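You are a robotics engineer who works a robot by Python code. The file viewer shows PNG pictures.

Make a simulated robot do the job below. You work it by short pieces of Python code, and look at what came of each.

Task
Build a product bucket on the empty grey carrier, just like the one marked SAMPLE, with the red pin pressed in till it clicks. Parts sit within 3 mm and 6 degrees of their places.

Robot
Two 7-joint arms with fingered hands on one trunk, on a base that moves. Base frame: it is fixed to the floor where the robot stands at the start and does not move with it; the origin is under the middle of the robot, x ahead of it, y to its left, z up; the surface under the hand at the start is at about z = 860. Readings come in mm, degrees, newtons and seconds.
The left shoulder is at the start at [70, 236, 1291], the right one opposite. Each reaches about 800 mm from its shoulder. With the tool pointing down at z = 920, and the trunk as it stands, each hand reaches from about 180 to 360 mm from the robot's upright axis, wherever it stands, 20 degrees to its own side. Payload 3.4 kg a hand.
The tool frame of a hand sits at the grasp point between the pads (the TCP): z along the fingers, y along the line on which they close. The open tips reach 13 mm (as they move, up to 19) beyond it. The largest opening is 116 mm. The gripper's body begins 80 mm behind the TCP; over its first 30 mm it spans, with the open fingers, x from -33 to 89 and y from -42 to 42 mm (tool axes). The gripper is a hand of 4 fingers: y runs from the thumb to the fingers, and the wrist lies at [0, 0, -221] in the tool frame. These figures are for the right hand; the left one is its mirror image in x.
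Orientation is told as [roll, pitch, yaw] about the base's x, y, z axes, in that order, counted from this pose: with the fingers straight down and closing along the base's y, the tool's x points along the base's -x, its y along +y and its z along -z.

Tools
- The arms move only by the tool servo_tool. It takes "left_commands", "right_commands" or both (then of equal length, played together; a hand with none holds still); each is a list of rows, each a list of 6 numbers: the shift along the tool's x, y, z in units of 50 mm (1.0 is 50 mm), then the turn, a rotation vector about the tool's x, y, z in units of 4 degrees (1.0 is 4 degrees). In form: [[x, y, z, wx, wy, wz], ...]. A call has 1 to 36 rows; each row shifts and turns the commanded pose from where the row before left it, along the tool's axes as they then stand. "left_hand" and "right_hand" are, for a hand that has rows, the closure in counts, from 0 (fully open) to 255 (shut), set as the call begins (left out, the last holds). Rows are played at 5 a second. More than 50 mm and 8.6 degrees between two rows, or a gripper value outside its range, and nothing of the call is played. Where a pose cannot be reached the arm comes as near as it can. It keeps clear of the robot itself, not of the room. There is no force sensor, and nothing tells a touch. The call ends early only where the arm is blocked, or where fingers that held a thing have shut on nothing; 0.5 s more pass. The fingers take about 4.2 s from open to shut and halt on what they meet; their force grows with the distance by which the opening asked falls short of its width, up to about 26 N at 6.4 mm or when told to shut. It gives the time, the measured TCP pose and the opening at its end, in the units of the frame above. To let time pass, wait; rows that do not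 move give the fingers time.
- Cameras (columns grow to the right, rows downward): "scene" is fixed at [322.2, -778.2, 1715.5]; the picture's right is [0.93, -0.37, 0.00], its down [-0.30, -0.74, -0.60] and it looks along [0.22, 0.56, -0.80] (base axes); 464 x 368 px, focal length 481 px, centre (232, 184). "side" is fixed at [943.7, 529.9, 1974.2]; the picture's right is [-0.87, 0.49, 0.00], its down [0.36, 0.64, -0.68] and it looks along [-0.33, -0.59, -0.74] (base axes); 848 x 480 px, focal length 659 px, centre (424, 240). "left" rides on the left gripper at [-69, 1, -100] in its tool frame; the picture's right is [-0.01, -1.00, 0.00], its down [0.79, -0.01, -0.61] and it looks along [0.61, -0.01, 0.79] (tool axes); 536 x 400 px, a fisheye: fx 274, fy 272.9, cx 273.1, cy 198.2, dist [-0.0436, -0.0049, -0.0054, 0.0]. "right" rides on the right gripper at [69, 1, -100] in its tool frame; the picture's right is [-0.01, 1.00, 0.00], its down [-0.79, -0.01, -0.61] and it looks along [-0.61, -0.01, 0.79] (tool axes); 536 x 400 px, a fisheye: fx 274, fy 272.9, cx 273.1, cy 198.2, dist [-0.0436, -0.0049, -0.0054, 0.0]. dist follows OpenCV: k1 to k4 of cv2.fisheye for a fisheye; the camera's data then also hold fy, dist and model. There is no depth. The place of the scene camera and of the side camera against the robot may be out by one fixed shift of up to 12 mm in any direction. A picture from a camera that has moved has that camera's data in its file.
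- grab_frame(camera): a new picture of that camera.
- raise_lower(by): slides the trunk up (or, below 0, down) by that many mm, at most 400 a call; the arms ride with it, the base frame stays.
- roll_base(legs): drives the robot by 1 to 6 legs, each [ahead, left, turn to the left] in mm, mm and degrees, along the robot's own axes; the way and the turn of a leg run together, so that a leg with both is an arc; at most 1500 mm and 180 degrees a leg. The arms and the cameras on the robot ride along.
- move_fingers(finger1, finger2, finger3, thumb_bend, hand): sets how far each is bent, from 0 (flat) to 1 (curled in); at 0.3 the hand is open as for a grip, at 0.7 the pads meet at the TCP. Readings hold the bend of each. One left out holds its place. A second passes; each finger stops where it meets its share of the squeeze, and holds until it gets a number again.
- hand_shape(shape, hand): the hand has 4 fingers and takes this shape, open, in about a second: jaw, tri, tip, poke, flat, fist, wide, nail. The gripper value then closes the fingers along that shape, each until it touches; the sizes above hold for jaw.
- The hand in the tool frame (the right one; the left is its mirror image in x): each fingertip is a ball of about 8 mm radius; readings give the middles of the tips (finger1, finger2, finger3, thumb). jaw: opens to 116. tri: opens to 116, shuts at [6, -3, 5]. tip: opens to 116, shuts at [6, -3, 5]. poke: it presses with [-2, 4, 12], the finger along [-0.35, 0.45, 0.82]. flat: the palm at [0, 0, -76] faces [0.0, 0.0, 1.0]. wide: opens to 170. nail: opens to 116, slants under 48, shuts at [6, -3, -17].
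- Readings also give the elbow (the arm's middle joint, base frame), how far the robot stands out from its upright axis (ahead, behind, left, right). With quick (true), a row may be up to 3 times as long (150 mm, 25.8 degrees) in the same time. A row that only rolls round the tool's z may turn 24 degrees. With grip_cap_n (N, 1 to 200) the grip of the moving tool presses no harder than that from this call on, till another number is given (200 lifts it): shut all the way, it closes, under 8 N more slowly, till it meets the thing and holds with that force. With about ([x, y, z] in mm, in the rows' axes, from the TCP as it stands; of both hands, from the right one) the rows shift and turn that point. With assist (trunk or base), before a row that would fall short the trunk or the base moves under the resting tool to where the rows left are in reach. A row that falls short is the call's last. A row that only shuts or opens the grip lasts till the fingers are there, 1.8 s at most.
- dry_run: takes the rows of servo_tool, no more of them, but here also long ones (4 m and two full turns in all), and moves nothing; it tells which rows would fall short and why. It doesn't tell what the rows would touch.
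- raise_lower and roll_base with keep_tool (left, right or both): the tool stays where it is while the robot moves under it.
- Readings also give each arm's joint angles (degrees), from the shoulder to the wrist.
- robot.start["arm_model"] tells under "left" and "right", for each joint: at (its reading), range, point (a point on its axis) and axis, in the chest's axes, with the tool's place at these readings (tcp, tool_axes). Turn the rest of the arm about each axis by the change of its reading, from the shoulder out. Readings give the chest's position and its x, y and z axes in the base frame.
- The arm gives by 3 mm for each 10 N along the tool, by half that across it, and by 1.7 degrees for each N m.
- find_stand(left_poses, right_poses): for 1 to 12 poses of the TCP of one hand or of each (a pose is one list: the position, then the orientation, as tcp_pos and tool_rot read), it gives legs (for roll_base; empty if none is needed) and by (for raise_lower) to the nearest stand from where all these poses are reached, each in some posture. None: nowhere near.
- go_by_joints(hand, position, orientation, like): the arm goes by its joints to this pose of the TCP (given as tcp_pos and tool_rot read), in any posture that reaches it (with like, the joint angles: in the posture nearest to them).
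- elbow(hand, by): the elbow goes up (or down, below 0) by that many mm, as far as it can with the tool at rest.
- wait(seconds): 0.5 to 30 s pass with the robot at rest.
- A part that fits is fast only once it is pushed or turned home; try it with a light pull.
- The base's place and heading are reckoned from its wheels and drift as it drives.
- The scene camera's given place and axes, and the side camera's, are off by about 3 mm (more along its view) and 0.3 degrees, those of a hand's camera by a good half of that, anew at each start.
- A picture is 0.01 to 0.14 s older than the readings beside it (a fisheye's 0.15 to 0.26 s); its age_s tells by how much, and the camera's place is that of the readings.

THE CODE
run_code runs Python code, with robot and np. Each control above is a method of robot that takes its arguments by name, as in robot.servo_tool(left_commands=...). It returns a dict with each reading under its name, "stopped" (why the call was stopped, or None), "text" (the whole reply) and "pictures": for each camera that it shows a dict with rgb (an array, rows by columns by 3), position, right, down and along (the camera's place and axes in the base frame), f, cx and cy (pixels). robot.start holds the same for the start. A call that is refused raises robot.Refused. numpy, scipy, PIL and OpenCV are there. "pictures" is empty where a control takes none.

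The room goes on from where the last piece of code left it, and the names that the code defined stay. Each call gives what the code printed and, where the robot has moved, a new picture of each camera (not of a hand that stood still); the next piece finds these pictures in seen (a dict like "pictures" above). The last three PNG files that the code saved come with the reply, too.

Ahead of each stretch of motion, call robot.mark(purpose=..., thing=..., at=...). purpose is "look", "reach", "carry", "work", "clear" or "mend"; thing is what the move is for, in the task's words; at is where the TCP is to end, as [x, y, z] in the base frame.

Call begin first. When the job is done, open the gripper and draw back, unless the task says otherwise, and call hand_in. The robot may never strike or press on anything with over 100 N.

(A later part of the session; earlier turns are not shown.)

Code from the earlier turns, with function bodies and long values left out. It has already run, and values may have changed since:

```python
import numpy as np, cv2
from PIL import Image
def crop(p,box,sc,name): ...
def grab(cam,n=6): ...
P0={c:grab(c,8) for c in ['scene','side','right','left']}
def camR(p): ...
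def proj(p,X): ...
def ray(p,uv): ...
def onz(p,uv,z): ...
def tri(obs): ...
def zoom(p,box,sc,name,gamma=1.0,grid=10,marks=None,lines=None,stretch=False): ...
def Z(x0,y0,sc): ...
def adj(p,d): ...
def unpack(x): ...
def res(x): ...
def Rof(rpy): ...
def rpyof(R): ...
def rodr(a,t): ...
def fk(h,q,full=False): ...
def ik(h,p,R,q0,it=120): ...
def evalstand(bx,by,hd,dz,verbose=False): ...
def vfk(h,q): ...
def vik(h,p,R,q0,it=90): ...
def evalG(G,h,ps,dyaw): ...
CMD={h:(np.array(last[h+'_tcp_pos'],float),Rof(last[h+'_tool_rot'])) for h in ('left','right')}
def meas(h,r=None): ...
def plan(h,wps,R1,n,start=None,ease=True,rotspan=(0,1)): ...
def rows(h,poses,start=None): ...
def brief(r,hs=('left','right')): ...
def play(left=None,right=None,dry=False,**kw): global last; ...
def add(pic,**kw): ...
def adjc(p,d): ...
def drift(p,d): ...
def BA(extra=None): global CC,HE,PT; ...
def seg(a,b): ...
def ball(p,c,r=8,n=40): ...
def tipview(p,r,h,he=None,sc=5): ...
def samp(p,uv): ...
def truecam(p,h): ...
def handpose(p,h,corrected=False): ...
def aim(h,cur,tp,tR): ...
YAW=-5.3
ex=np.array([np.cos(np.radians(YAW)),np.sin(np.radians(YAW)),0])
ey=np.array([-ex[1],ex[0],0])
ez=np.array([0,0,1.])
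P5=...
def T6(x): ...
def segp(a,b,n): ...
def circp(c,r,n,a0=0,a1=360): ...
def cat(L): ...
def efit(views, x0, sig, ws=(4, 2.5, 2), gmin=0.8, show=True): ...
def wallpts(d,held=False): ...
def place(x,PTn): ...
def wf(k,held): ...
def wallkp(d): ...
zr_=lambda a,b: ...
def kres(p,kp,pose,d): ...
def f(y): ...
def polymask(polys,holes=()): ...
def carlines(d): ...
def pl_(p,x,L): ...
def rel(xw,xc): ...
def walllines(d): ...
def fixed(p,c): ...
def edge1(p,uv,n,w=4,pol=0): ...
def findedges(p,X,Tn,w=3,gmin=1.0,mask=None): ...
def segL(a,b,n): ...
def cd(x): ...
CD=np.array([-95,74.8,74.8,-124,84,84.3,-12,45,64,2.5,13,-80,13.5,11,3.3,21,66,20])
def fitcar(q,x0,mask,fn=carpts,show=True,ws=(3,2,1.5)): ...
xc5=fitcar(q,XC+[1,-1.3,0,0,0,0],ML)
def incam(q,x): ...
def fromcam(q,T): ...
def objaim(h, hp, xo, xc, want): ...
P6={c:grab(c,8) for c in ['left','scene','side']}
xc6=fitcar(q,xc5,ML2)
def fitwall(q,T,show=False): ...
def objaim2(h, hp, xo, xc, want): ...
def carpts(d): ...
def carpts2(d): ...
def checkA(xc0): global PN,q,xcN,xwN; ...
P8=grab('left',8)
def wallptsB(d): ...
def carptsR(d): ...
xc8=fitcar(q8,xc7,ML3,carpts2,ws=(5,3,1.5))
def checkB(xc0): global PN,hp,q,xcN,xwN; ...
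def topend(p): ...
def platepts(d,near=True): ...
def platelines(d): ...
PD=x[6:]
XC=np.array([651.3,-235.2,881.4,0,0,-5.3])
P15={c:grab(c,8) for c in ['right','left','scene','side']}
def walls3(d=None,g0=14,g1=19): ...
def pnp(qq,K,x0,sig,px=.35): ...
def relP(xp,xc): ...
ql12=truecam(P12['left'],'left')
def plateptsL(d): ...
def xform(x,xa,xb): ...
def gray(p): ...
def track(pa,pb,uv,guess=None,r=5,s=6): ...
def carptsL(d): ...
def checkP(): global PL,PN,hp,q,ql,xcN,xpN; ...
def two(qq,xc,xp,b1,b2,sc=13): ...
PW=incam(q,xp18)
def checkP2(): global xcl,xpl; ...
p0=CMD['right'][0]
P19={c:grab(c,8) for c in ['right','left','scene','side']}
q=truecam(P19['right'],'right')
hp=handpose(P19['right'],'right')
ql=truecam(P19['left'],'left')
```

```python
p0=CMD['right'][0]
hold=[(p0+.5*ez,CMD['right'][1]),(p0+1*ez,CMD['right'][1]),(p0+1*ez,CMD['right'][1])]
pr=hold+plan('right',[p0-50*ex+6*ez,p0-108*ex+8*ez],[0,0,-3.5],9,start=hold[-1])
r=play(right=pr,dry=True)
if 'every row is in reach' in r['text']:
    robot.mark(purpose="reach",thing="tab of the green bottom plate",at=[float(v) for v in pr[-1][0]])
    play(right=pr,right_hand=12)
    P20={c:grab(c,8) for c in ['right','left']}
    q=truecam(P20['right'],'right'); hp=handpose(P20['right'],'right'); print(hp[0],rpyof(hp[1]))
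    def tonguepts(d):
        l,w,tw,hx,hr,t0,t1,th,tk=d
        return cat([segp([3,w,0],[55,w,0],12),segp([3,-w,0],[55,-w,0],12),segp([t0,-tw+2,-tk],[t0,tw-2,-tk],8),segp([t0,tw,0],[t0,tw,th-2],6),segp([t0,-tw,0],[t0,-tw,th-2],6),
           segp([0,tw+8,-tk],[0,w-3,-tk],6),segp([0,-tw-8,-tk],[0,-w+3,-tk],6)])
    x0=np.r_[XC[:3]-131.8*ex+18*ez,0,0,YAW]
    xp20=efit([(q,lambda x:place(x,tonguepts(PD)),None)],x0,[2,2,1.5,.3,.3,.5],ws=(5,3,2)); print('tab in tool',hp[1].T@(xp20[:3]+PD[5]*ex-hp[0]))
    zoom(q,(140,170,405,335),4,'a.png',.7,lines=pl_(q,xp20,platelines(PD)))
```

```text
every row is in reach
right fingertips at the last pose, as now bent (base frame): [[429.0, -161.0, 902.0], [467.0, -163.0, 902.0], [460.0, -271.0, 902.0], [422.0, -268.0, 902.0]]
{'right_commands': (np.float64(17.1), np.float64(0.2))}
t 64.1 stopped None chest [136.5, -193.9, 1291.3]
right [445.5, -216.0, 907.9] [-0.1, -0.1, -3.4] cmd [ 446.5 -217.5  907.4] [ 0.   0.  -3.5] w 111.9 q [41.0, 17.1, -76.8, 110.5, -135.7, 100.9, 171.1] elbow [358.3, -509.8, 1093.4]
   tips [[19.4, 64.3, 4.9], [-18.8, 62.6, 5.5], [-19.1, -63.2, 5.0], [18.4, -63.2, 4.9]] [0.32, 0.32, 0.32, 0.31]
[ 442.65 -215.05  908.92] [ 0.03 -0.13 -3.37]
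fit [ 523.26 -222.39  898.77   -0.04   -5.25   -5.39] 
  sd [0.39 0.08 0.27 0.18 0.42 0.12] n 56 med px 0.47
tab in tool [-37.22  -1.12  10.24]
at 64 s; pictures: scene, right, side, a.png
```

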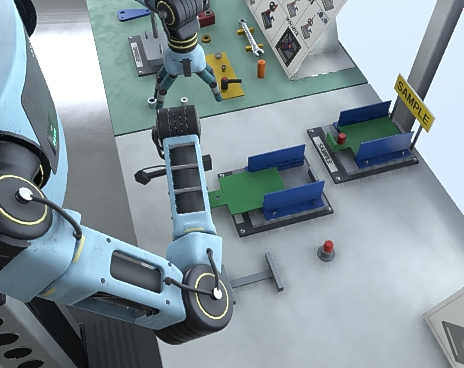

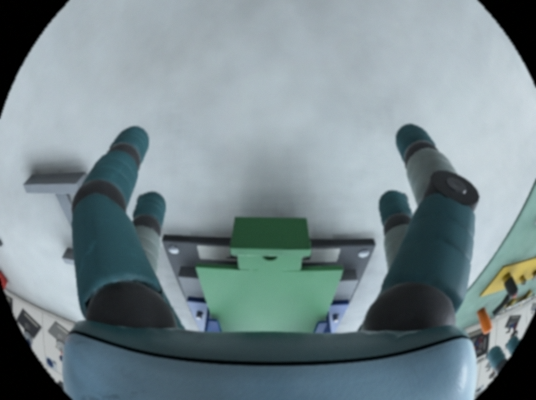

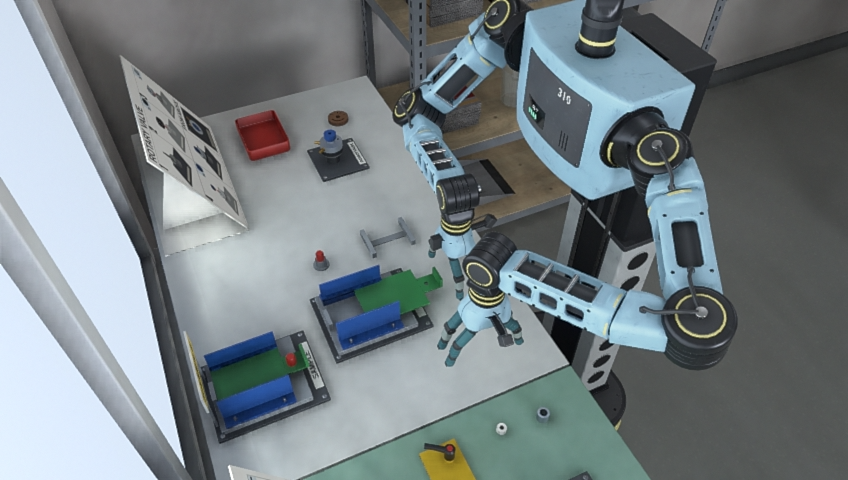

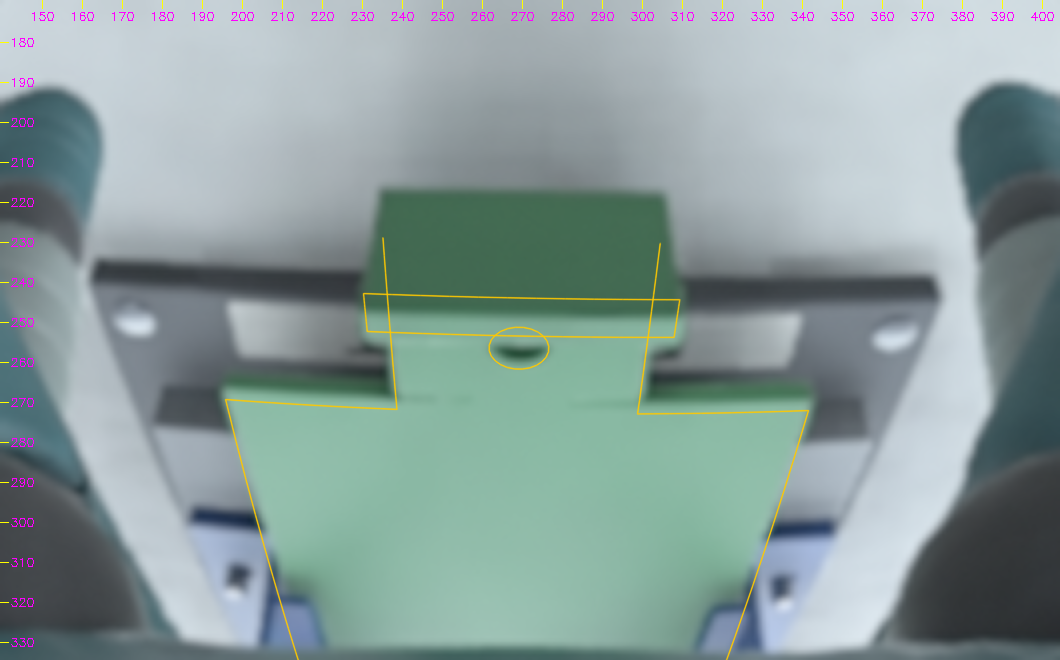

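```python
last=robot.move_fingers(finger2=0.66,finger3=0.66,hand='right'); brief(last,['right'])
p0=CMD['right'][0]; tg=p0+68*ex-1.0*ey
robot.mark(purpose="work",thing="push the green bottom plate home to the stop",at=[float(v) for v in tg])
play(right=plan('right',[p0+6*ex,tg],[0,0,-5.0],12,rotspan=(0,.35)))
P21={c:grab(c,8) for c in ['right','left','side']}
q=truecam(P21['right'],'right'); hp=handpose(P21['right'],'right'); print(hp[0],rpyof(hp[1])); ql=truecam(P21['left'],'left')
zoom(ql,(290,235,392,325),10,'a.png',.6); zoom(P21['side'],(300,255,440,370),7,'b.png',.7); zoom(q,(160,170,385,335),5,'c.png',.7)
```

```text
t 65.5 stopped None chest [136.5, -193.9, 1291.3]
right [445.7, -215.9, 908.1] [0.0, -0.1, -3.4] cmd [ 446.5 -217.5  907.4] [ 0.   0.  -3.5] w 111.7 q [41.1, 17.1, -76.8, 110.5, -135.6, 101.0, 171.1] elbow [357.6, -505.1, 1089.9]
   tips [[19.4, 64.3, 4.9], [-19.0, 16.5, 6.6], [-19.0, -16.9, 6.8], [18.4, -63.2, 4.9]] [0.32, 0.63, 0.63, 0.31]
t 68.2 stopped None chest [136.8, -193.9, 1291.3]
right [509.6, -224.0, 908.8] [-0.1, 0.1, -4.7] cmd [ 514.1 -224.8  907.4] [ 0.  0. -5.] w 111.7 q [45.5, 14.6, -72.7, 98.2, -132.3, 98.2, 163.1] elbow [376.8, -495.6, 1106.3]
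   tips [[19.4, 64.3, 4.9], [-19.1, 14.3, 4.6], [-18.6, -13.8, 4.9], [18.4, -63.2, 4.9]] [0.32, 0.66, 0.66, 0.31]
[ 509.28 -223.36  909.62] [-0.12  0.13 -4.55]
at 68 s; pictures: scene, right, side, a.png, b.png, c.png
```

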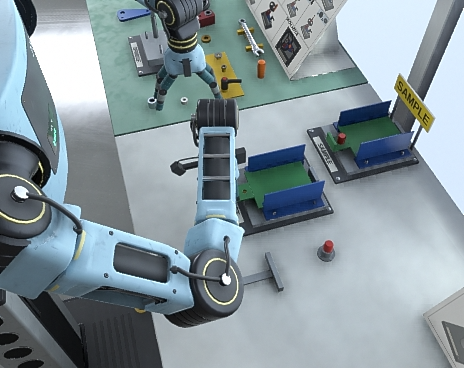

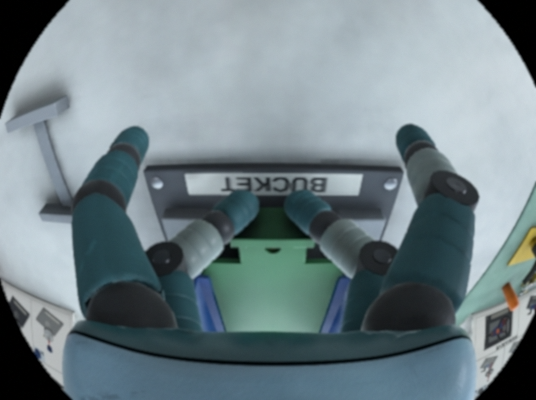

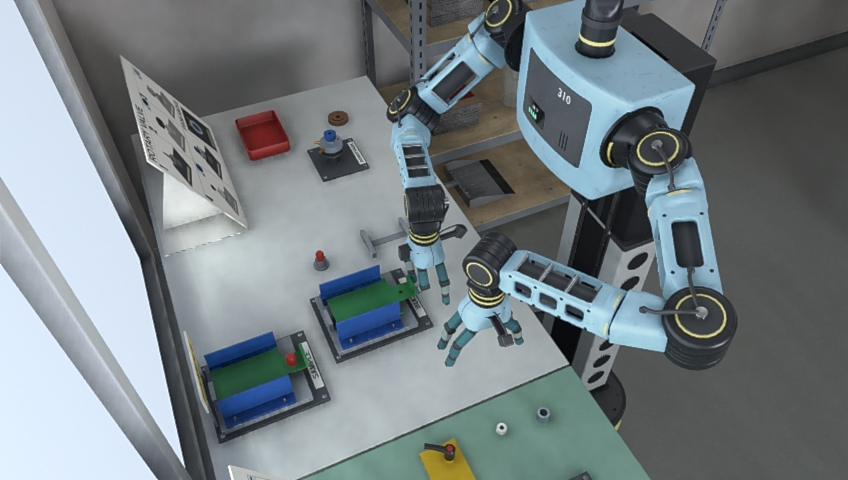

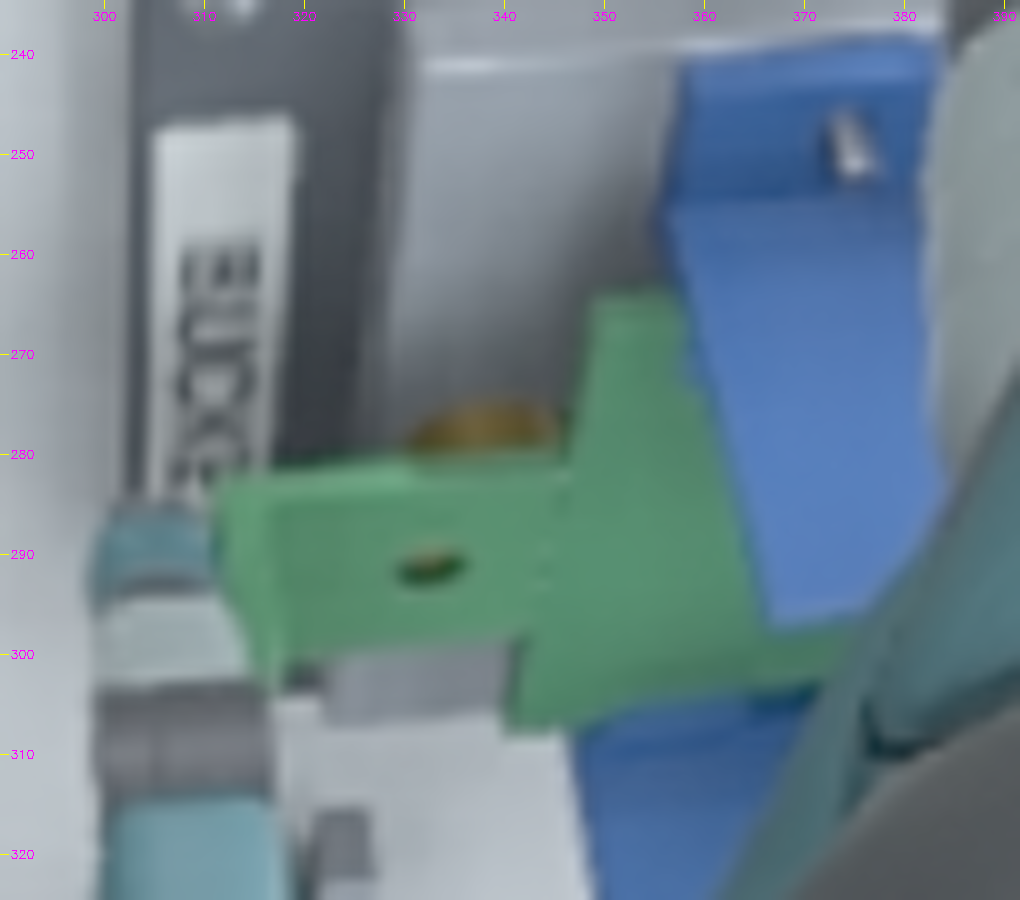

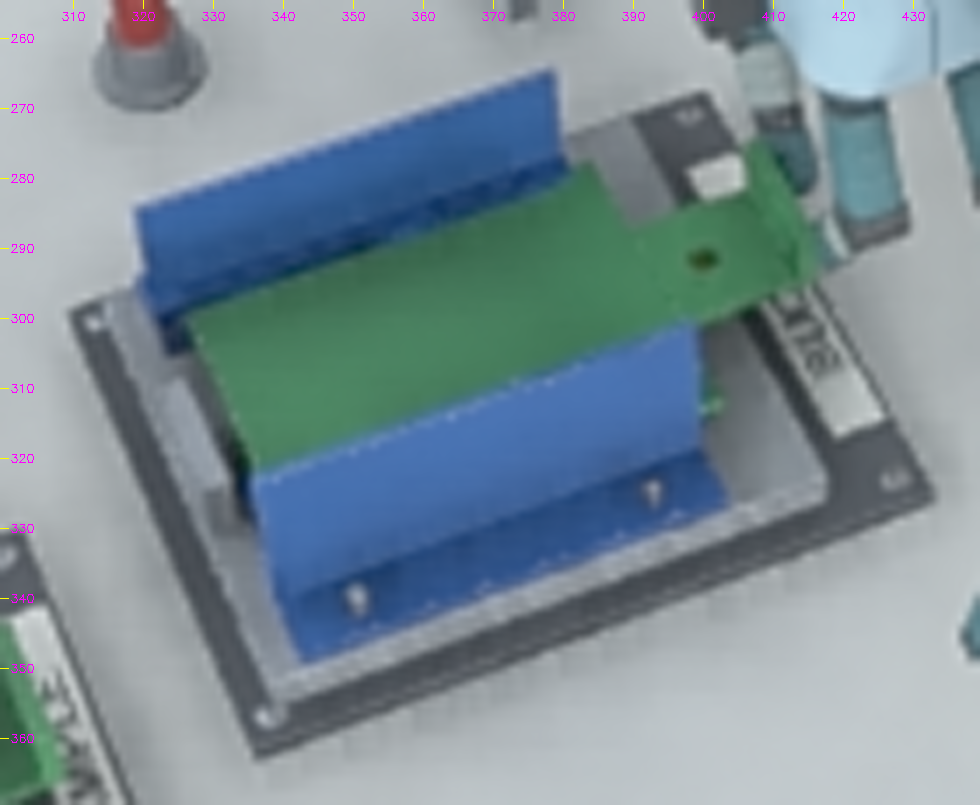

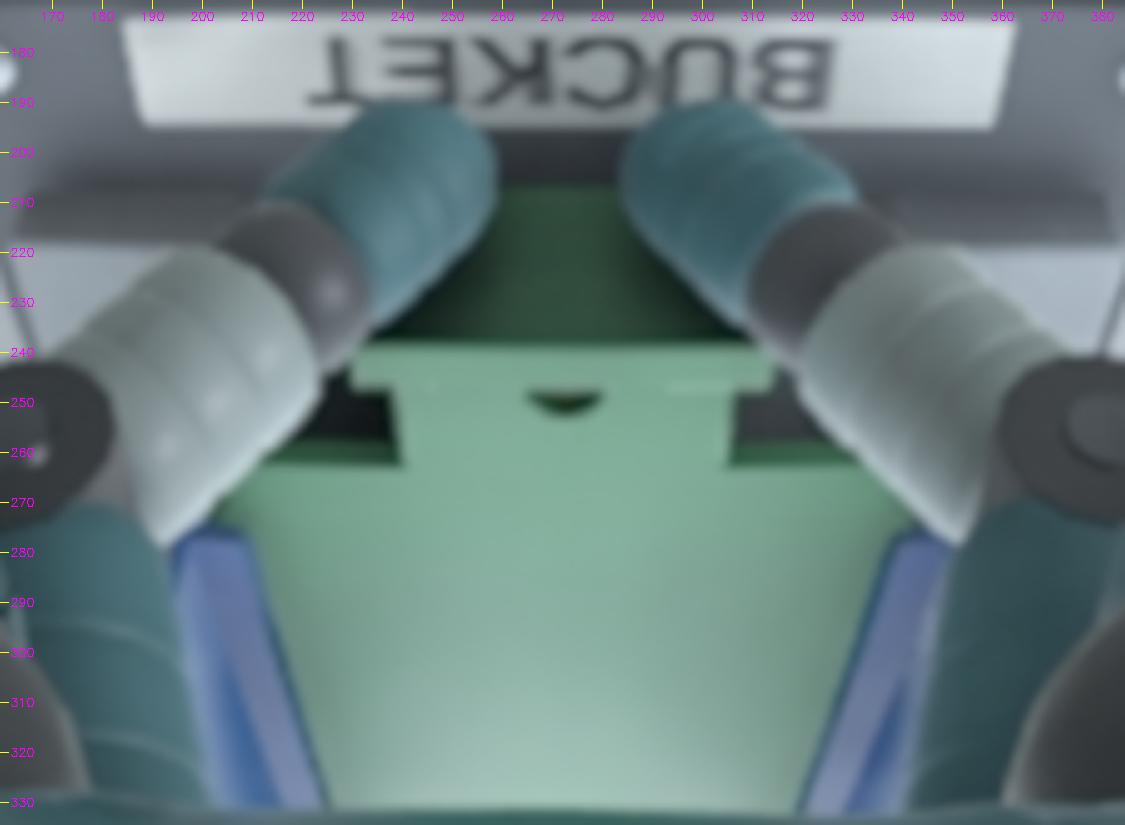

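```python
p0=CMD['right'][0]
play(right=plan('right',[p0+11*ex],None,4))
P22={c:grab(c,8) for c in ['right','left','side']}
q=truecam(P22['right'],'right'); hp=handpose(P22['right'],'right'); print(hp[0],rpyof(hp[1])); ql=truecam(P22['left'],'left')
a=zoom(ql,(300,250,372,315),8,None,.6); b=zoom(ql12,(300,250,372,315),8,None,.6); Image.fromarray(np.hstack([a,b])).save('a.png')
zoom(P22['side'],(300,255,440,370),7,'b.png',.7)
# pin from the left camera's close pictures
def cylsil(p,c,r,z0,z1,n=6):
    o=p['position']; d=(np.array(c[:2])-o[:2]); D=np.linalg.norm(d); a=np.degrees(np.arctan2(d[1],d[0])); al=90+np.degrees(np.arcsin(min(r/D,.99))); L=[]
    for s in(-1,1):
        t=np.radians(a+s*al); b=np.array([c[0]+r*np.cos(t),c[1]+r*np.sin(t)]); L.append(segp([*b,z0+2],[*b,z1-2],n))
    L+=[circp([c[0],c[1],z1],r,12,a-80,a+80),circp([c[0],c[1],z0],r,10,a+110,a+250)]
    return cat(L)
for pp,xc in ((P5['left'],xc5),(P6['left'],xc6),(P8,xc8)):
    qq=truecam(pp,'left')
    x=efit([(qq,lambda x:cylsil(qq,x[:2],x[2],x[3],x[4]),None)],[666+xc[0]-651,-406+xc[1]+235,8,881.4,901.4],[1,.5,1,1,1],ws=(4,2.5,1.5)); print(x[:2]-xc[:2]+XC[:2],x[3:]-xc[2])
```

```text
t 69.5 stopped None chest [136.0, -195.0, 1291.7]
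right [521.1, -224.1, 907.3] [-0.2, 0.1, -4.6] cmd [ 525.  -225.8  907.4] [ 0.  0. -5.] w 111.7 q [46.3, 13.9, -72.3, 95.7, -131.8, 97.5, 161.4] elbow [379.4, -495.3, 1110.6]
   tips [[19.4, 64.3, 4.9], [-19.1, 14.3, 4.6], [-18.6, -13.8, 4.9], [18.4, -63.2, 4.9]] [0.32, 0.66, 0.66, 0.31]
[ 519.37 -223.84  908.68] [-0.15  0.07 -4.58]
fit [ 666.03 -407.22    8.61  883.06  901.92] 
  sd [0.23 0.61 0.11 0.76 0.67] n 32 med px 0.24
[ 665.85 -406.65] [ 1.98 20.84]
fit [ 665.44 -408.25    8.53  881.93  900.85] 
  sd [0.18 0.4  0.11 0.58 0.52] n 33 med px 0.22
[ 665.73 -406.16] [ 1.57 20.49]
fit [ 665.17 -406.86    8.69  883.05  902.07] 
  sd [0.28 0.63 0.1  0.78 0.66] n 32 med px 0.19
[ 665.82 -406.67] [ 1.84 20.85]
at 70 s; pictures: scene, right, side, a.png, b.png
```

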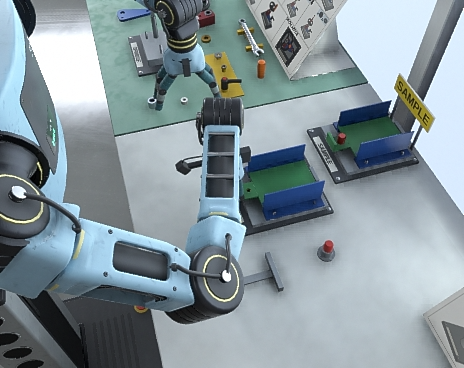

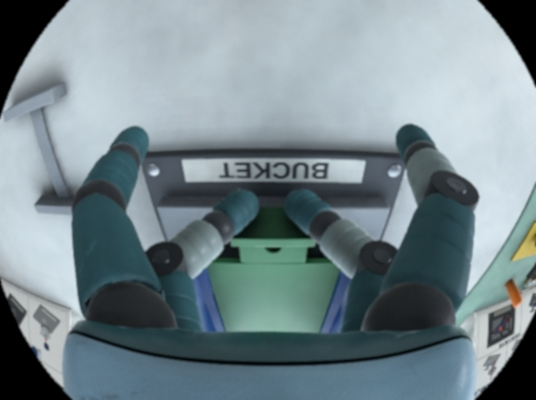

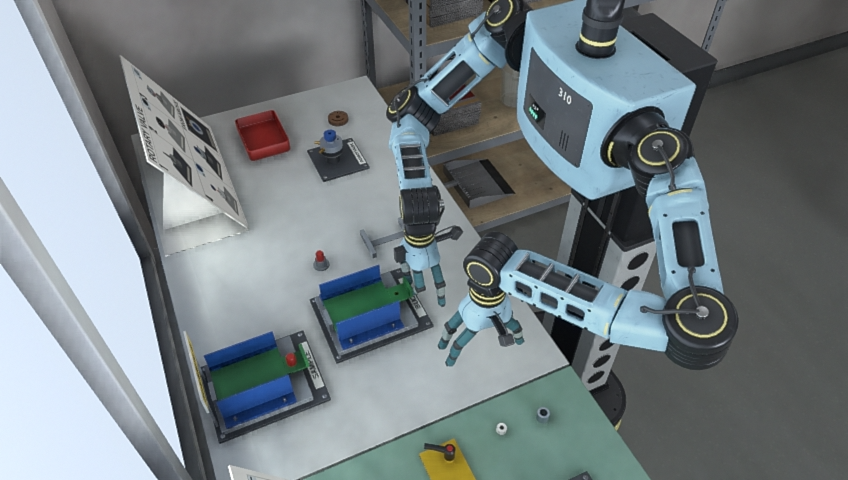

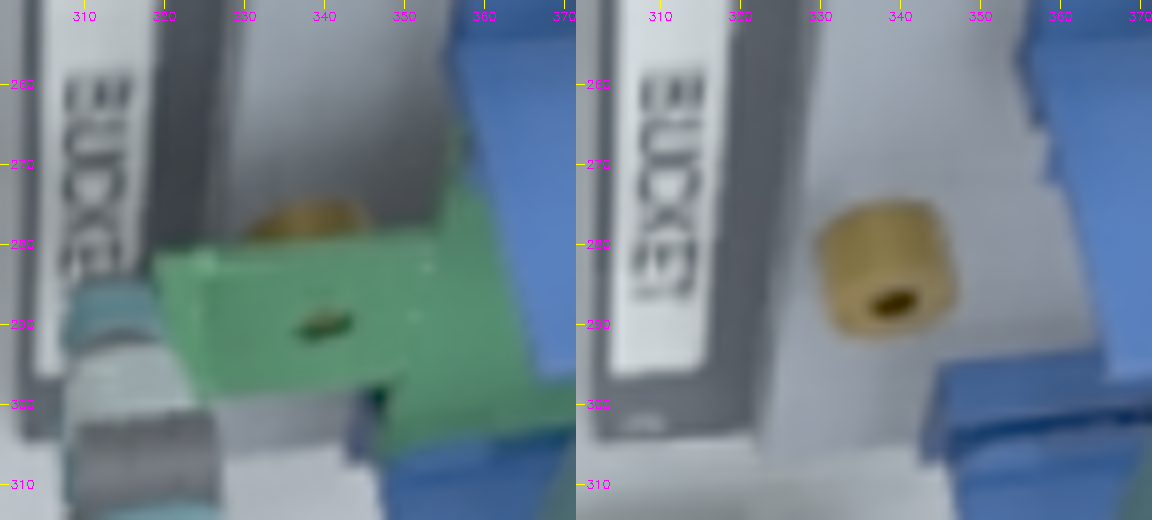

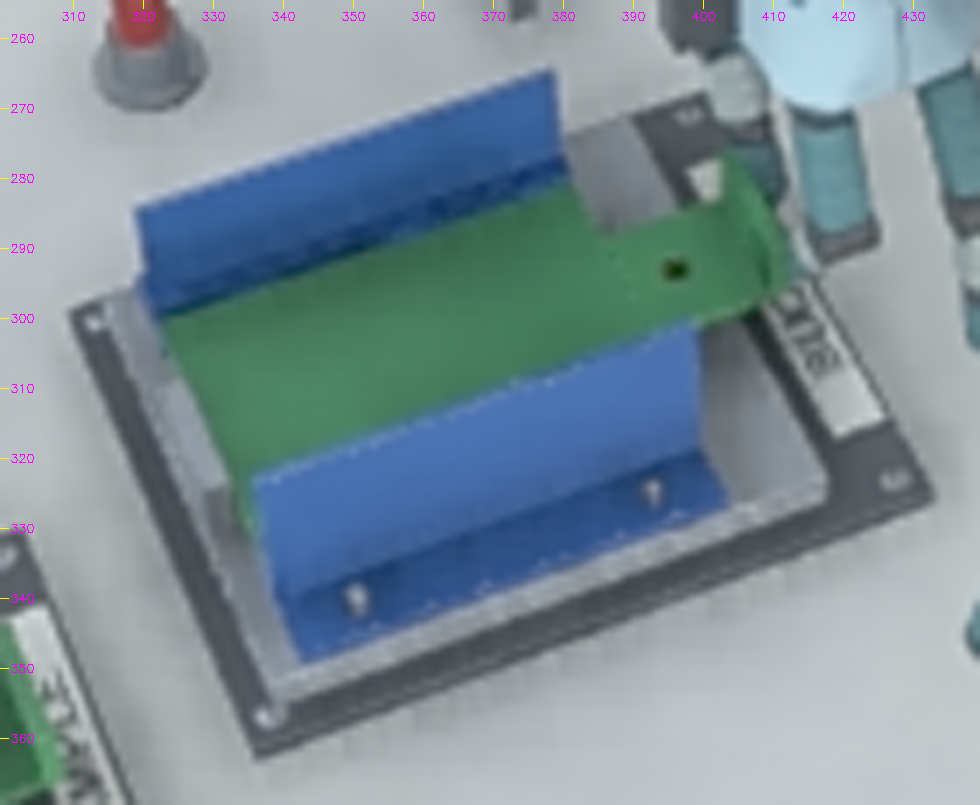

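```python
p0=CMD['right'][0]
pr=plan('right',[p0-7*ex+3*ez,p0-9*ex+30*ez,p0-0*ex+62*ez-10*ey,[600,-300,985]],[0,0,-5.3],10)
for a,b in pr: print(a)
robot.mark(purpose="reach",thing="red pin",at=[672,-404,898])
play(right=pr)
last=robot.hand_shape(shape='tri',hand='right'); brief(last,['right'])
P23={c:grab(c,8) for c in ['right','scene']}
q=truecam(P23['right'],'right'); hp=handpose(P23['right'],'right'); print(hp[0],rpyof(hp[1]))
XPF=np.r_[XC[:3]-65*ex+17.7*ez,0,0,YAW]
u,v=np.round(proj(q,XPF[:3]-15*ex)[0]).astype(int); print(u,v)
zoom(q,(u-45,max(v-40,0),u+45,v+40),11,'a.png',.6)
```

```text
[ 518.4  -225.21  909.93]
[ 516.59 -225.04  921.33]
[ 516.25 -225.25  941.7 ]
[ 521.37 -232.31  964.82]
[ 530.32 -242.55  973.79]
[ 544.04 -255.2   979.13]
[ 561.05 -269.4   982.59]
[ 578.43 -283.24  984.35]
[ 592.61 -294.29  984.93]
[ 600. -300.  985.]
t 72.0 stopped None chest [137.0, -194.4, 1291.5]
right [598.1, -298.6, 985.4] [-0.3, 0.1, -5.2] cmd [ 600. -300.  985.] [ 0.   0.  -5.3] w 111.7 q [55.8, 20.0, -62.2, 91.7, -122.5, 103.5, 149.6] elbow [404.1, -527.6, 1152.3]
   tips [[19.4, 64.3, 4.9], [-18.8, 12.3, 5.0], [-18.6, -13.8, 4.9], [18.4, -63.2, 4.9]] [0.32, 0.66, 0.66, 0.31]
t 72.9 stopped None chest [137.0, -194.3, 1291.5]
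right [598.0, -298.5, 985.3] [-0.3, 0.0, -5.2] cmd [ 600. -300.  985.] [ 0.   0.  -5.3] w 115.8 q [55.8, 20.0, -62.2, 91.7, -122.6, 103.4, 149.6] elbow [404.1, -527.6, 1152.3]
   tips [[18.7, 65.9, 4.6], [-19.3, 65.2, 5.0], [-19.2, -64.4, 5.0], [18.1, -67.0, 4.8]] [0.3, 0.31, 0.31, 0.21]
[ 595.96 -298.7   986.16] [-0.15  0.1  -5.13]
369 77
at 73 s; pictures: scene, right, side, a.png
```

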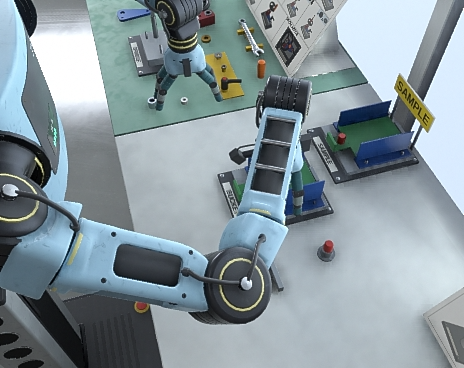

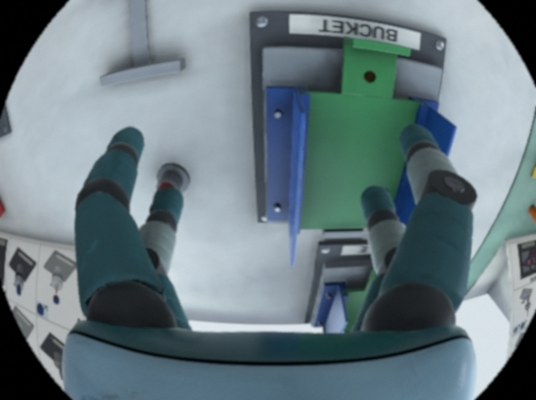

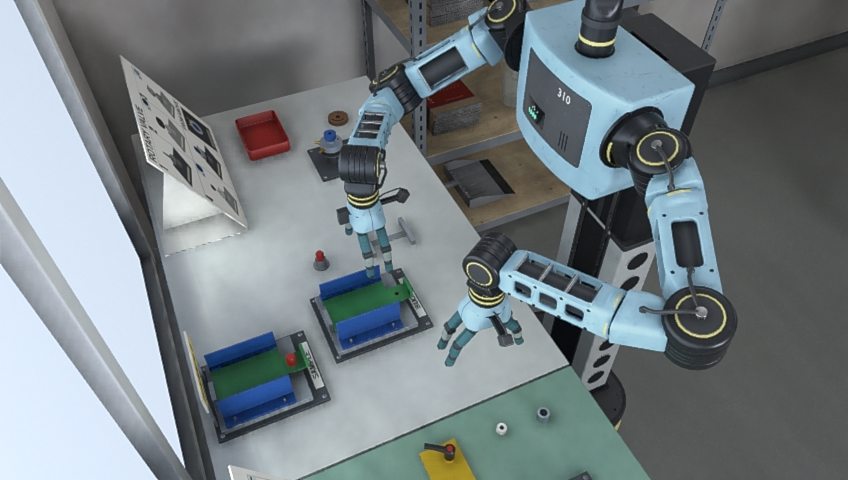

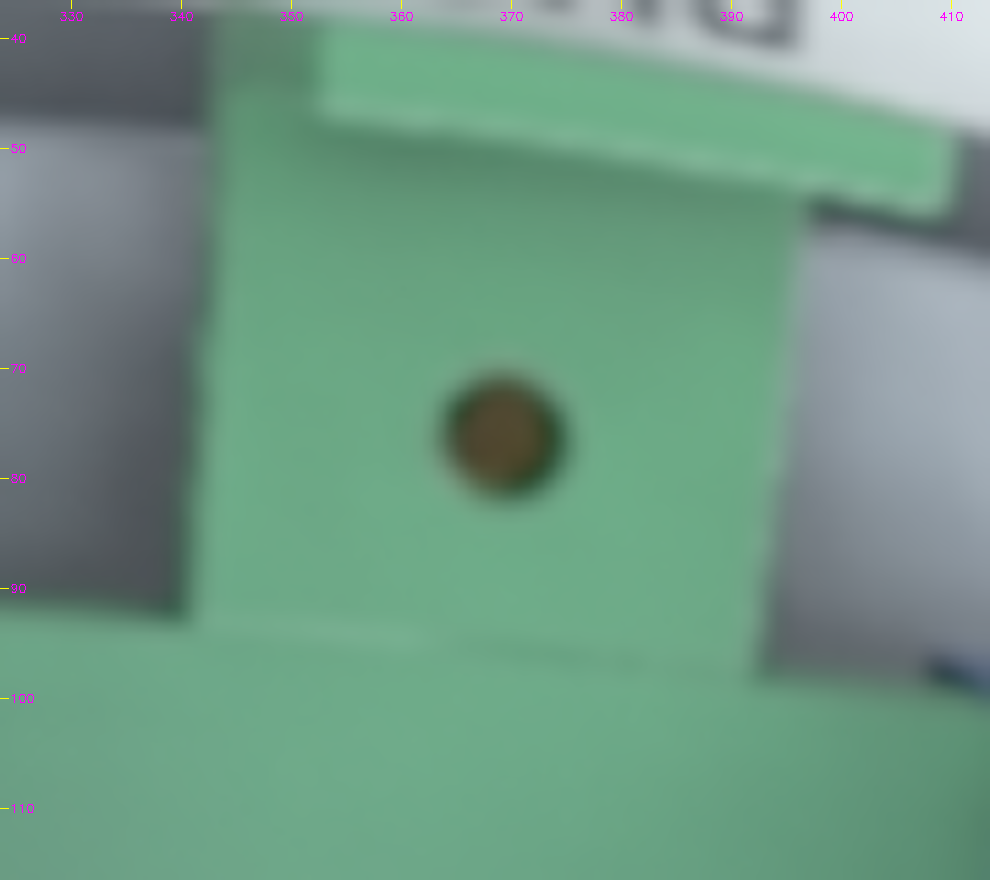

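```python
MO=polymask([[(146,122),(146,170),(184,182),(184,240),(176,280),(190,330),(60,330),(60,190),(110,122)],[(398,122),(398,170),(358,182),(358,240),(368,280),(356,330),(480,330),(480,170),(425,122)],[(60,320),(480,320),(480,400),(60,400)]])
def carptsF(d):
    xf,xr,hw,bxf,bxr,bhw,bz=d[:7]
    return cat([segL([xf+3,-hw,0],[-70,-hw,0],8),segL([bxr-3,-bhw,bz],[bxf+3,-bhw,bz],40),segL([xf,-28,0],[xf,-hw+3,0],12),segL([xf,hw-3,0],[xf,45,0],8),segL([bxf,-bhw+3,bz],[bxf,-58,bz],8),segL([bxf,58,bz],[bxf,bhw-3,bz],8),segL([bxf+3,bhw,bz],[-100,bhw,bz],8)])
xc23=fitcar(q,XC,MO,carptsF,ws=(4,2,1.5))
def plateptsF(d):
    l,w,tw,hx,hr,t0,t1,th,tk=d
    return cat([segp([l,-40,0],[l,-24,0],6),segp([-32,tw,0],[-3,tw,0],8),segp([-32,-tw,-3.5],[-3,-tw,-3.5],8),segp([0,tw+3,-3.5],[0,40,-3.5],6),segp([0,-tw-3,-3.5],[0,-40,-3.5],6),circp([hx,0,0],hr,16)])
xp23=efit([(q,lambda x:place(x,plateptsF(PD)),MO)],xform(XPF,XC,xc23),[2,2,.3,.1,.1,.5],ws=(3,2)); relP(xp23,xc23)
PIN=np.array([665.8,-406.5,902.])
Rt=Rof([0,0,YAW]); tg=PIN+[0,0,24]-Rt@np.array([6,-3,0])
tr=aim('right',hp,tg,[0,0,YAW]); print(tr[0])
play(right=plan('right',[tr[0]+[-12,14,48],tr[0]],tr[1],13),right_hand=180)
P24={c:grab(c,8) for c in ['right','scene','side']}
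q=truecam(P24['right'],'right'); hp=handpose(P24['right'],'right'); print(hp[0],rpyof(hp[1]))
zoom(q,(170,70,390,260),5,'a.png',.7,lines=[ball(q,hp[0]+hp[1]@np.array(t),7.5) for t in last['right_fingertips']],marks=proj(q,cylsil(q,PIN[:2],8.4,882.5,902)[0]))
```

```text
fit [ 649.69 -235.91  882.08   -0.4     0.2    -5.28] 
  sd [0.06 0.12 0.63 0.26 0.25 0.04] n 92 med px 0.15
fit [ 587.09 -228.42  898.13   -0.43    0.16   -5.08] 
  sd [0.14 0.16 0.38 0.1  0.11 0.18] n 50 med px 0.28
lead [66.92  2.03 15.95] shoulder [-63.08   1.59  15.84] hole [-78.32   1.54  15.83] rot [-0.03 -0.05  0.19]
[ 676.09 -405.37  924.84]
t 75.9 stopped None chest [137.3, -194.6, 1291.5]
right [673.5, -404.1, 926.1] [0.2, -0.3, -5.2] cmd [ 676.1 -405.4  924.8] [ 0.2 -0.1 -5.5] w 34.1 q [57.0, 23.7, -61.5, 68.8, -122.8, 90.3, 127.1] elbow [399.2, -545.7, 1161.2]
   tips [[18.7, 24.5, 5.6], [-19.2, 23.7, 4.8], [-19.3, -24.8, 5.7], [18.4, -25.4, 3.6]] [0.58, 0.59, 0.59, 0.58]
[ 671.76 -403.66  928.22] [ 0.23 -0.22 -5.11]
at 76 s; pictures: scene, right, side, a.png
```

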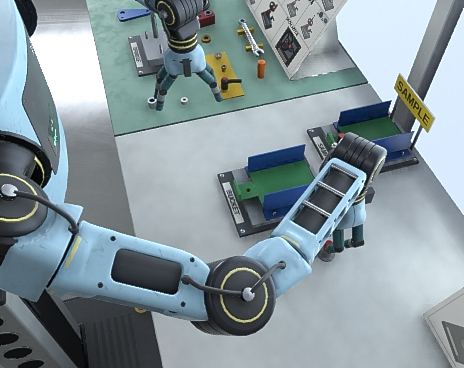

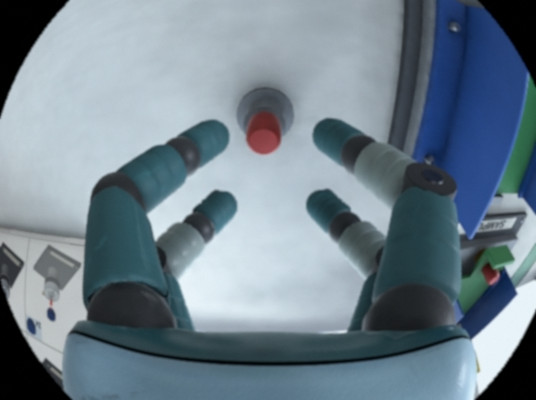

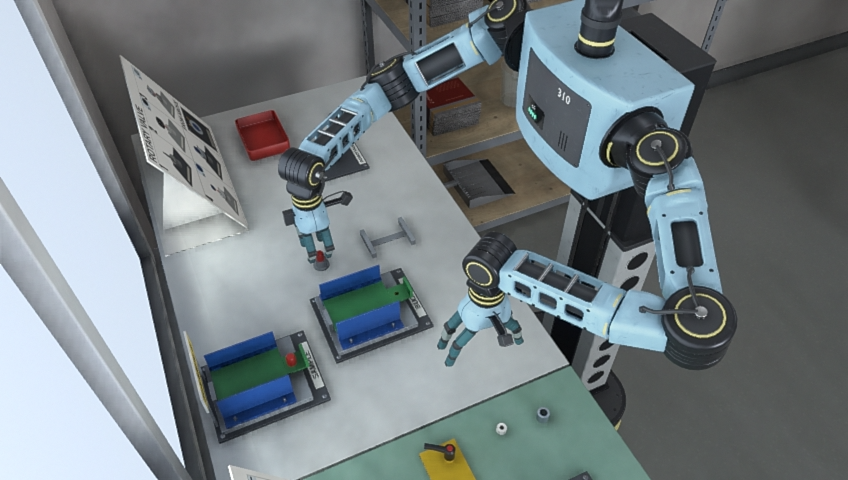

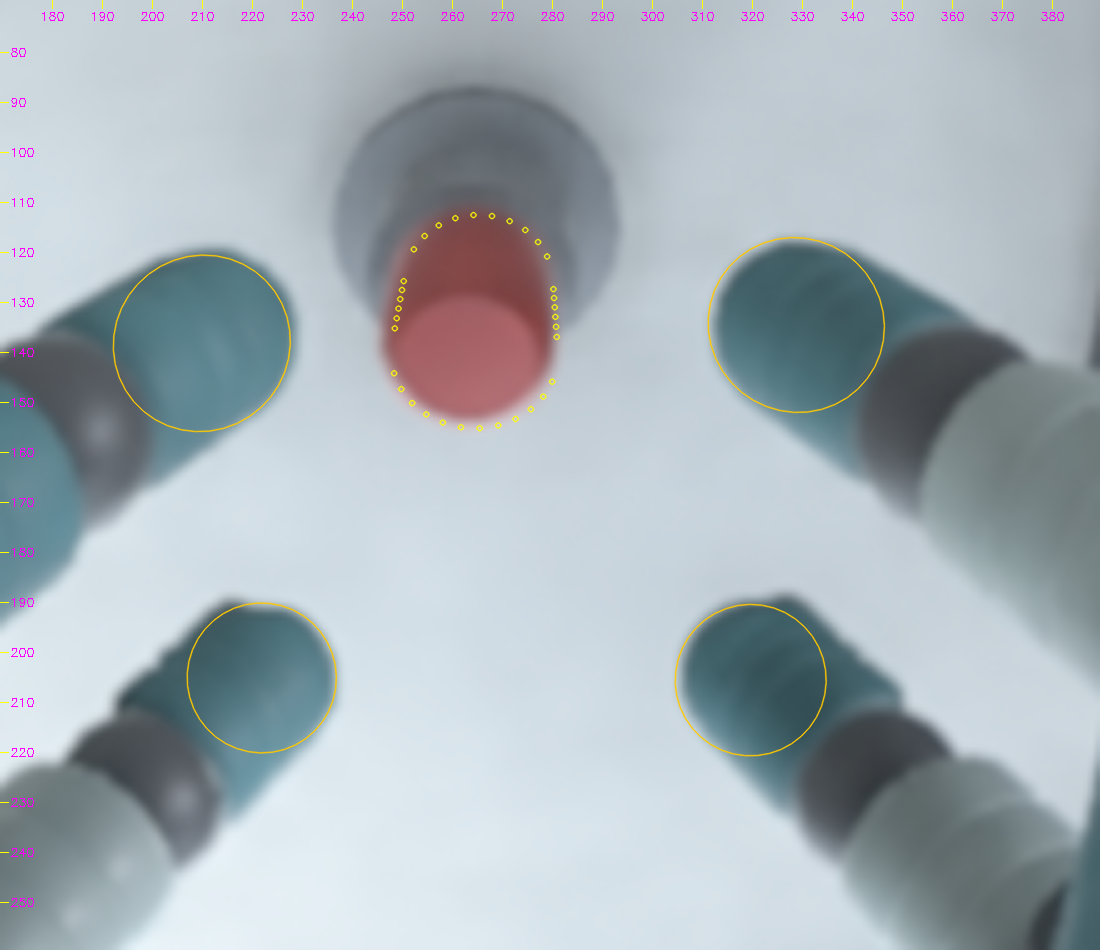

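```python
x=efit([(q,lambda x:cylsil(q,x[:2],x[2],x[3],x[3]+x[4]),None)],[665,-407,8.4,882.3,19.5],[2,2,.3,.7,.7],ws=(4,2.5,1.5))
pin24=np.r_[x[:2],x[3]+x[4]]; print('pin top in tool',hp[1].T@(pin24-hp[0]))
tg=pin24-[0,0,8]-Rt@np.array([-18.8,0,5])
tr=aim('right',hp,tg,[0,0,YAW]); print(tr[0]-CMD['right'][0])
robot.mark(purpose="reach",thing="red pin",at=[float(v) for v in tr[0]])
play(right=plan('right',[tr[0]+[4,0.5,14],tr[0]],tr[1],6))
P25={c:grab(c,8) for c in ['right','scene','side']}
q=truecam(P25['right'],'right'); hp=handpose(P25['right'],'right'); print(hp[0],rpyof(hp[1]))
x=efit([(q,lambda x:cylsil(q,x[:2],x[2],x[3],x[3]+x[4]),None)],x,[2,2,.1,.7,.3],ws=(6,2.5,1.5))
pin25=np.r_[x[:2],x[3]+x[4]]; print('pin top in tool',hp[1].T@(pin25-hp[0]))
zoom(q,(190,120,360,260),6,'a.png',.7,lines=[ball(q,hp[0]+hp[1]@np.array(t),7.5) for t in last['right_fingertips']],marks=proj(q,cylsil(q,x[:2],x[2],x[3],x[3]+x[4])[0]))
a=zoom(P25['scene'],(300,220,355,275),10,None,.7);b=zoom(P25['side'],(295,228,350,283),10,None,.7); Image.fromarray(np.hstack([a,b])).save('b.png')
```

```text
fit [ 665.33 -407.09    8.5   882.27   18.47] 
  sd [0.31 0.08 0.09 0.69 0.43] n 34 med px 0.17
pin top in tool [ 6.2  -4.1  27.43]
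[-25.15  -1.69 -30.47]
t 77.5 stopped None chest [137.0, -194.8, 1291.5]
right [648.6, -405.8, 894.2] [-0.2, 0.2, -5.7] cmd [ 650.9 -407.1  894.4] [-0.1  0.1 -5.7] w 34.1 q [52.5, 26.3, -62.6, 73.2, -124.1, 88.0, 129.7] elbow [384.5, -557.6, 1144.3]
   tips [[18.7, 24.5, 5.6], [-19.2, 23.7, 4.8], [-19.3, -24.8, 5.7], [18.4, -25.4, 3.6]] [0.58, 0.59, 0.59, 0.58]
[ 648.21 -405.67  895.22] [-0.15  0.21 -5.56]
fit [ 663.16 -407.48    8.45  881.98   18.5 ] 
  sd [0.48 0.08 0.07 0.67 0.2 ] n 33 med px 0.27
pin top in tool [-15.03  -0.36  -5.31]
at 78 s; pictures: scene, right, side, a.png, b.png
```

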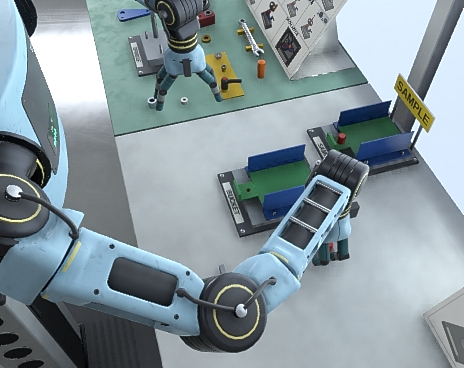

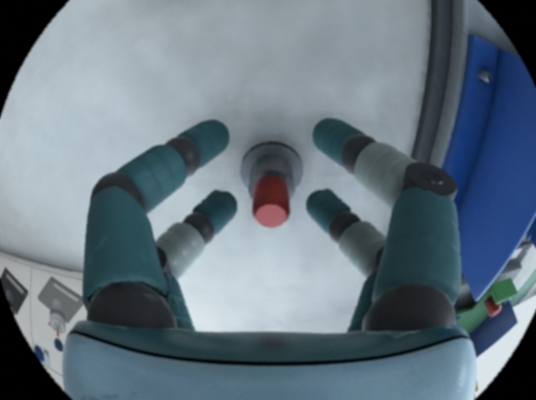

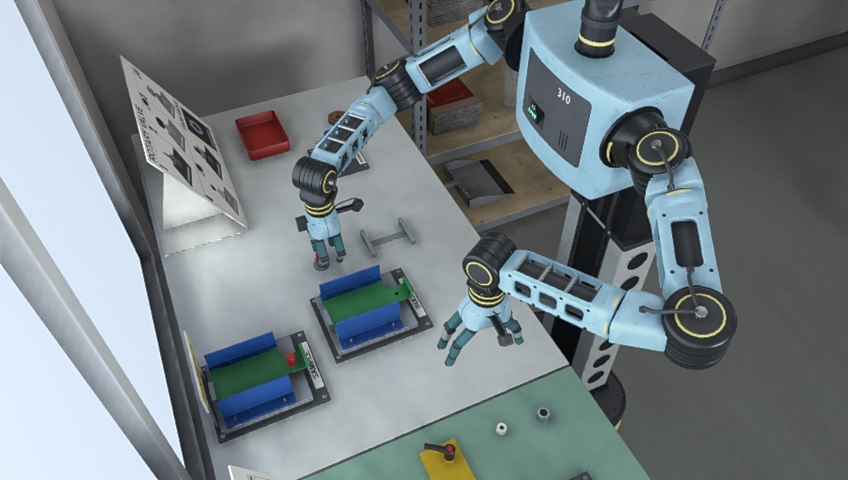

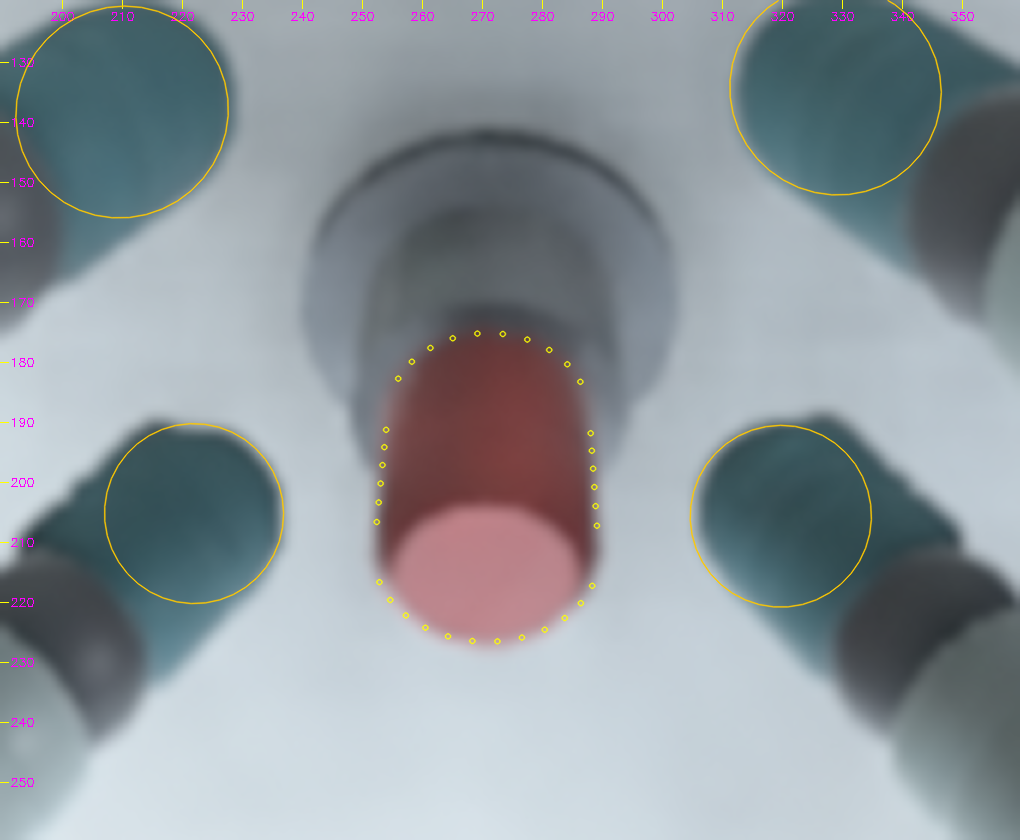

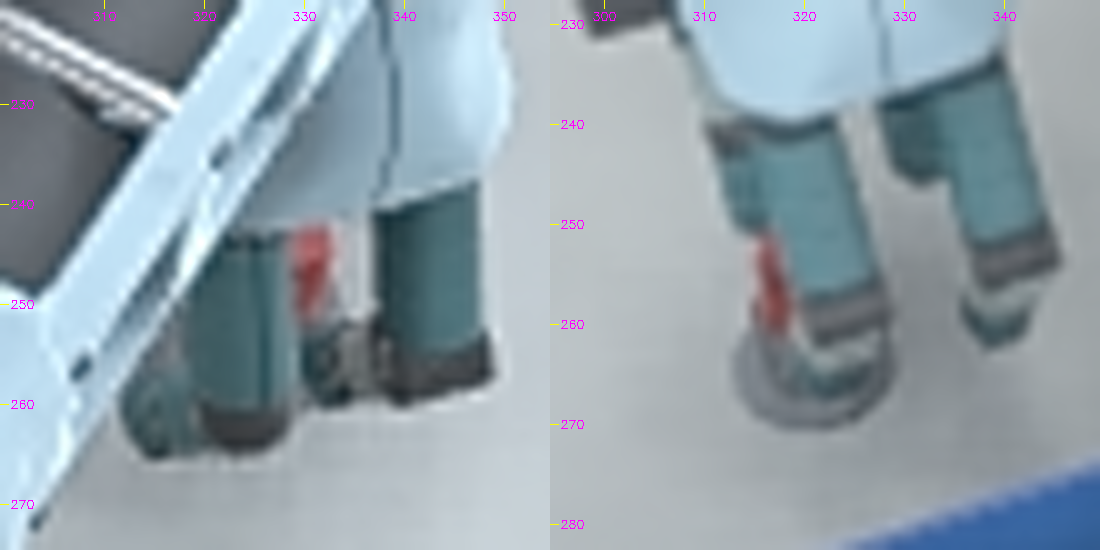

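```python
pins={}
sv=[(fixed(P0[c],c)) for c in ('scene','side')]
xb=efit([(v,(lambda v:lambda x:cylsil(v,x[:2],x[2],x[3],x[3]+18.5))(v),None) for v in sv],[665.6,-406,8.5,882.5],[2,2,.5,2],ws=(1.5,1.5))
sh=np.r_[xb[:2],xb[3]+18.5]-pin25
ims=[]
for c,b in (('scene',(305,235,350,272)),('side',(308,238,353,275))):
    v=fixed(P25[c],c)
    ims.append(np.vstack([zoom(v,b,12,None,.7),zoom(v,b,12,None,.7,lines=[ball(v,sh+hp[0]+hp[1]@np.array([sx*18.8,sy*24.6,5]),7.8) for sx in(-1,1) for sy in(-1,1)])]))
Image.fromarray(np.hstack(ims)).save('a.png'); print(sh)
zoom(q,(420,20,536,260),4,'b.png',.7,lines=pl_(q,XC-np.r_[sh,0,0,0]+[-.4,.6,.9,0,0,0],carlines(CD)+walls3()))
```

```text
fit [ 665.19 -406.59    8.4   882.97] 
  sd [0.15 0.16 0.1  0.23] n 65 med px 0.16
[2.03 0.89 1.  ]
at 78 s; pictures: a.png, b.png
```

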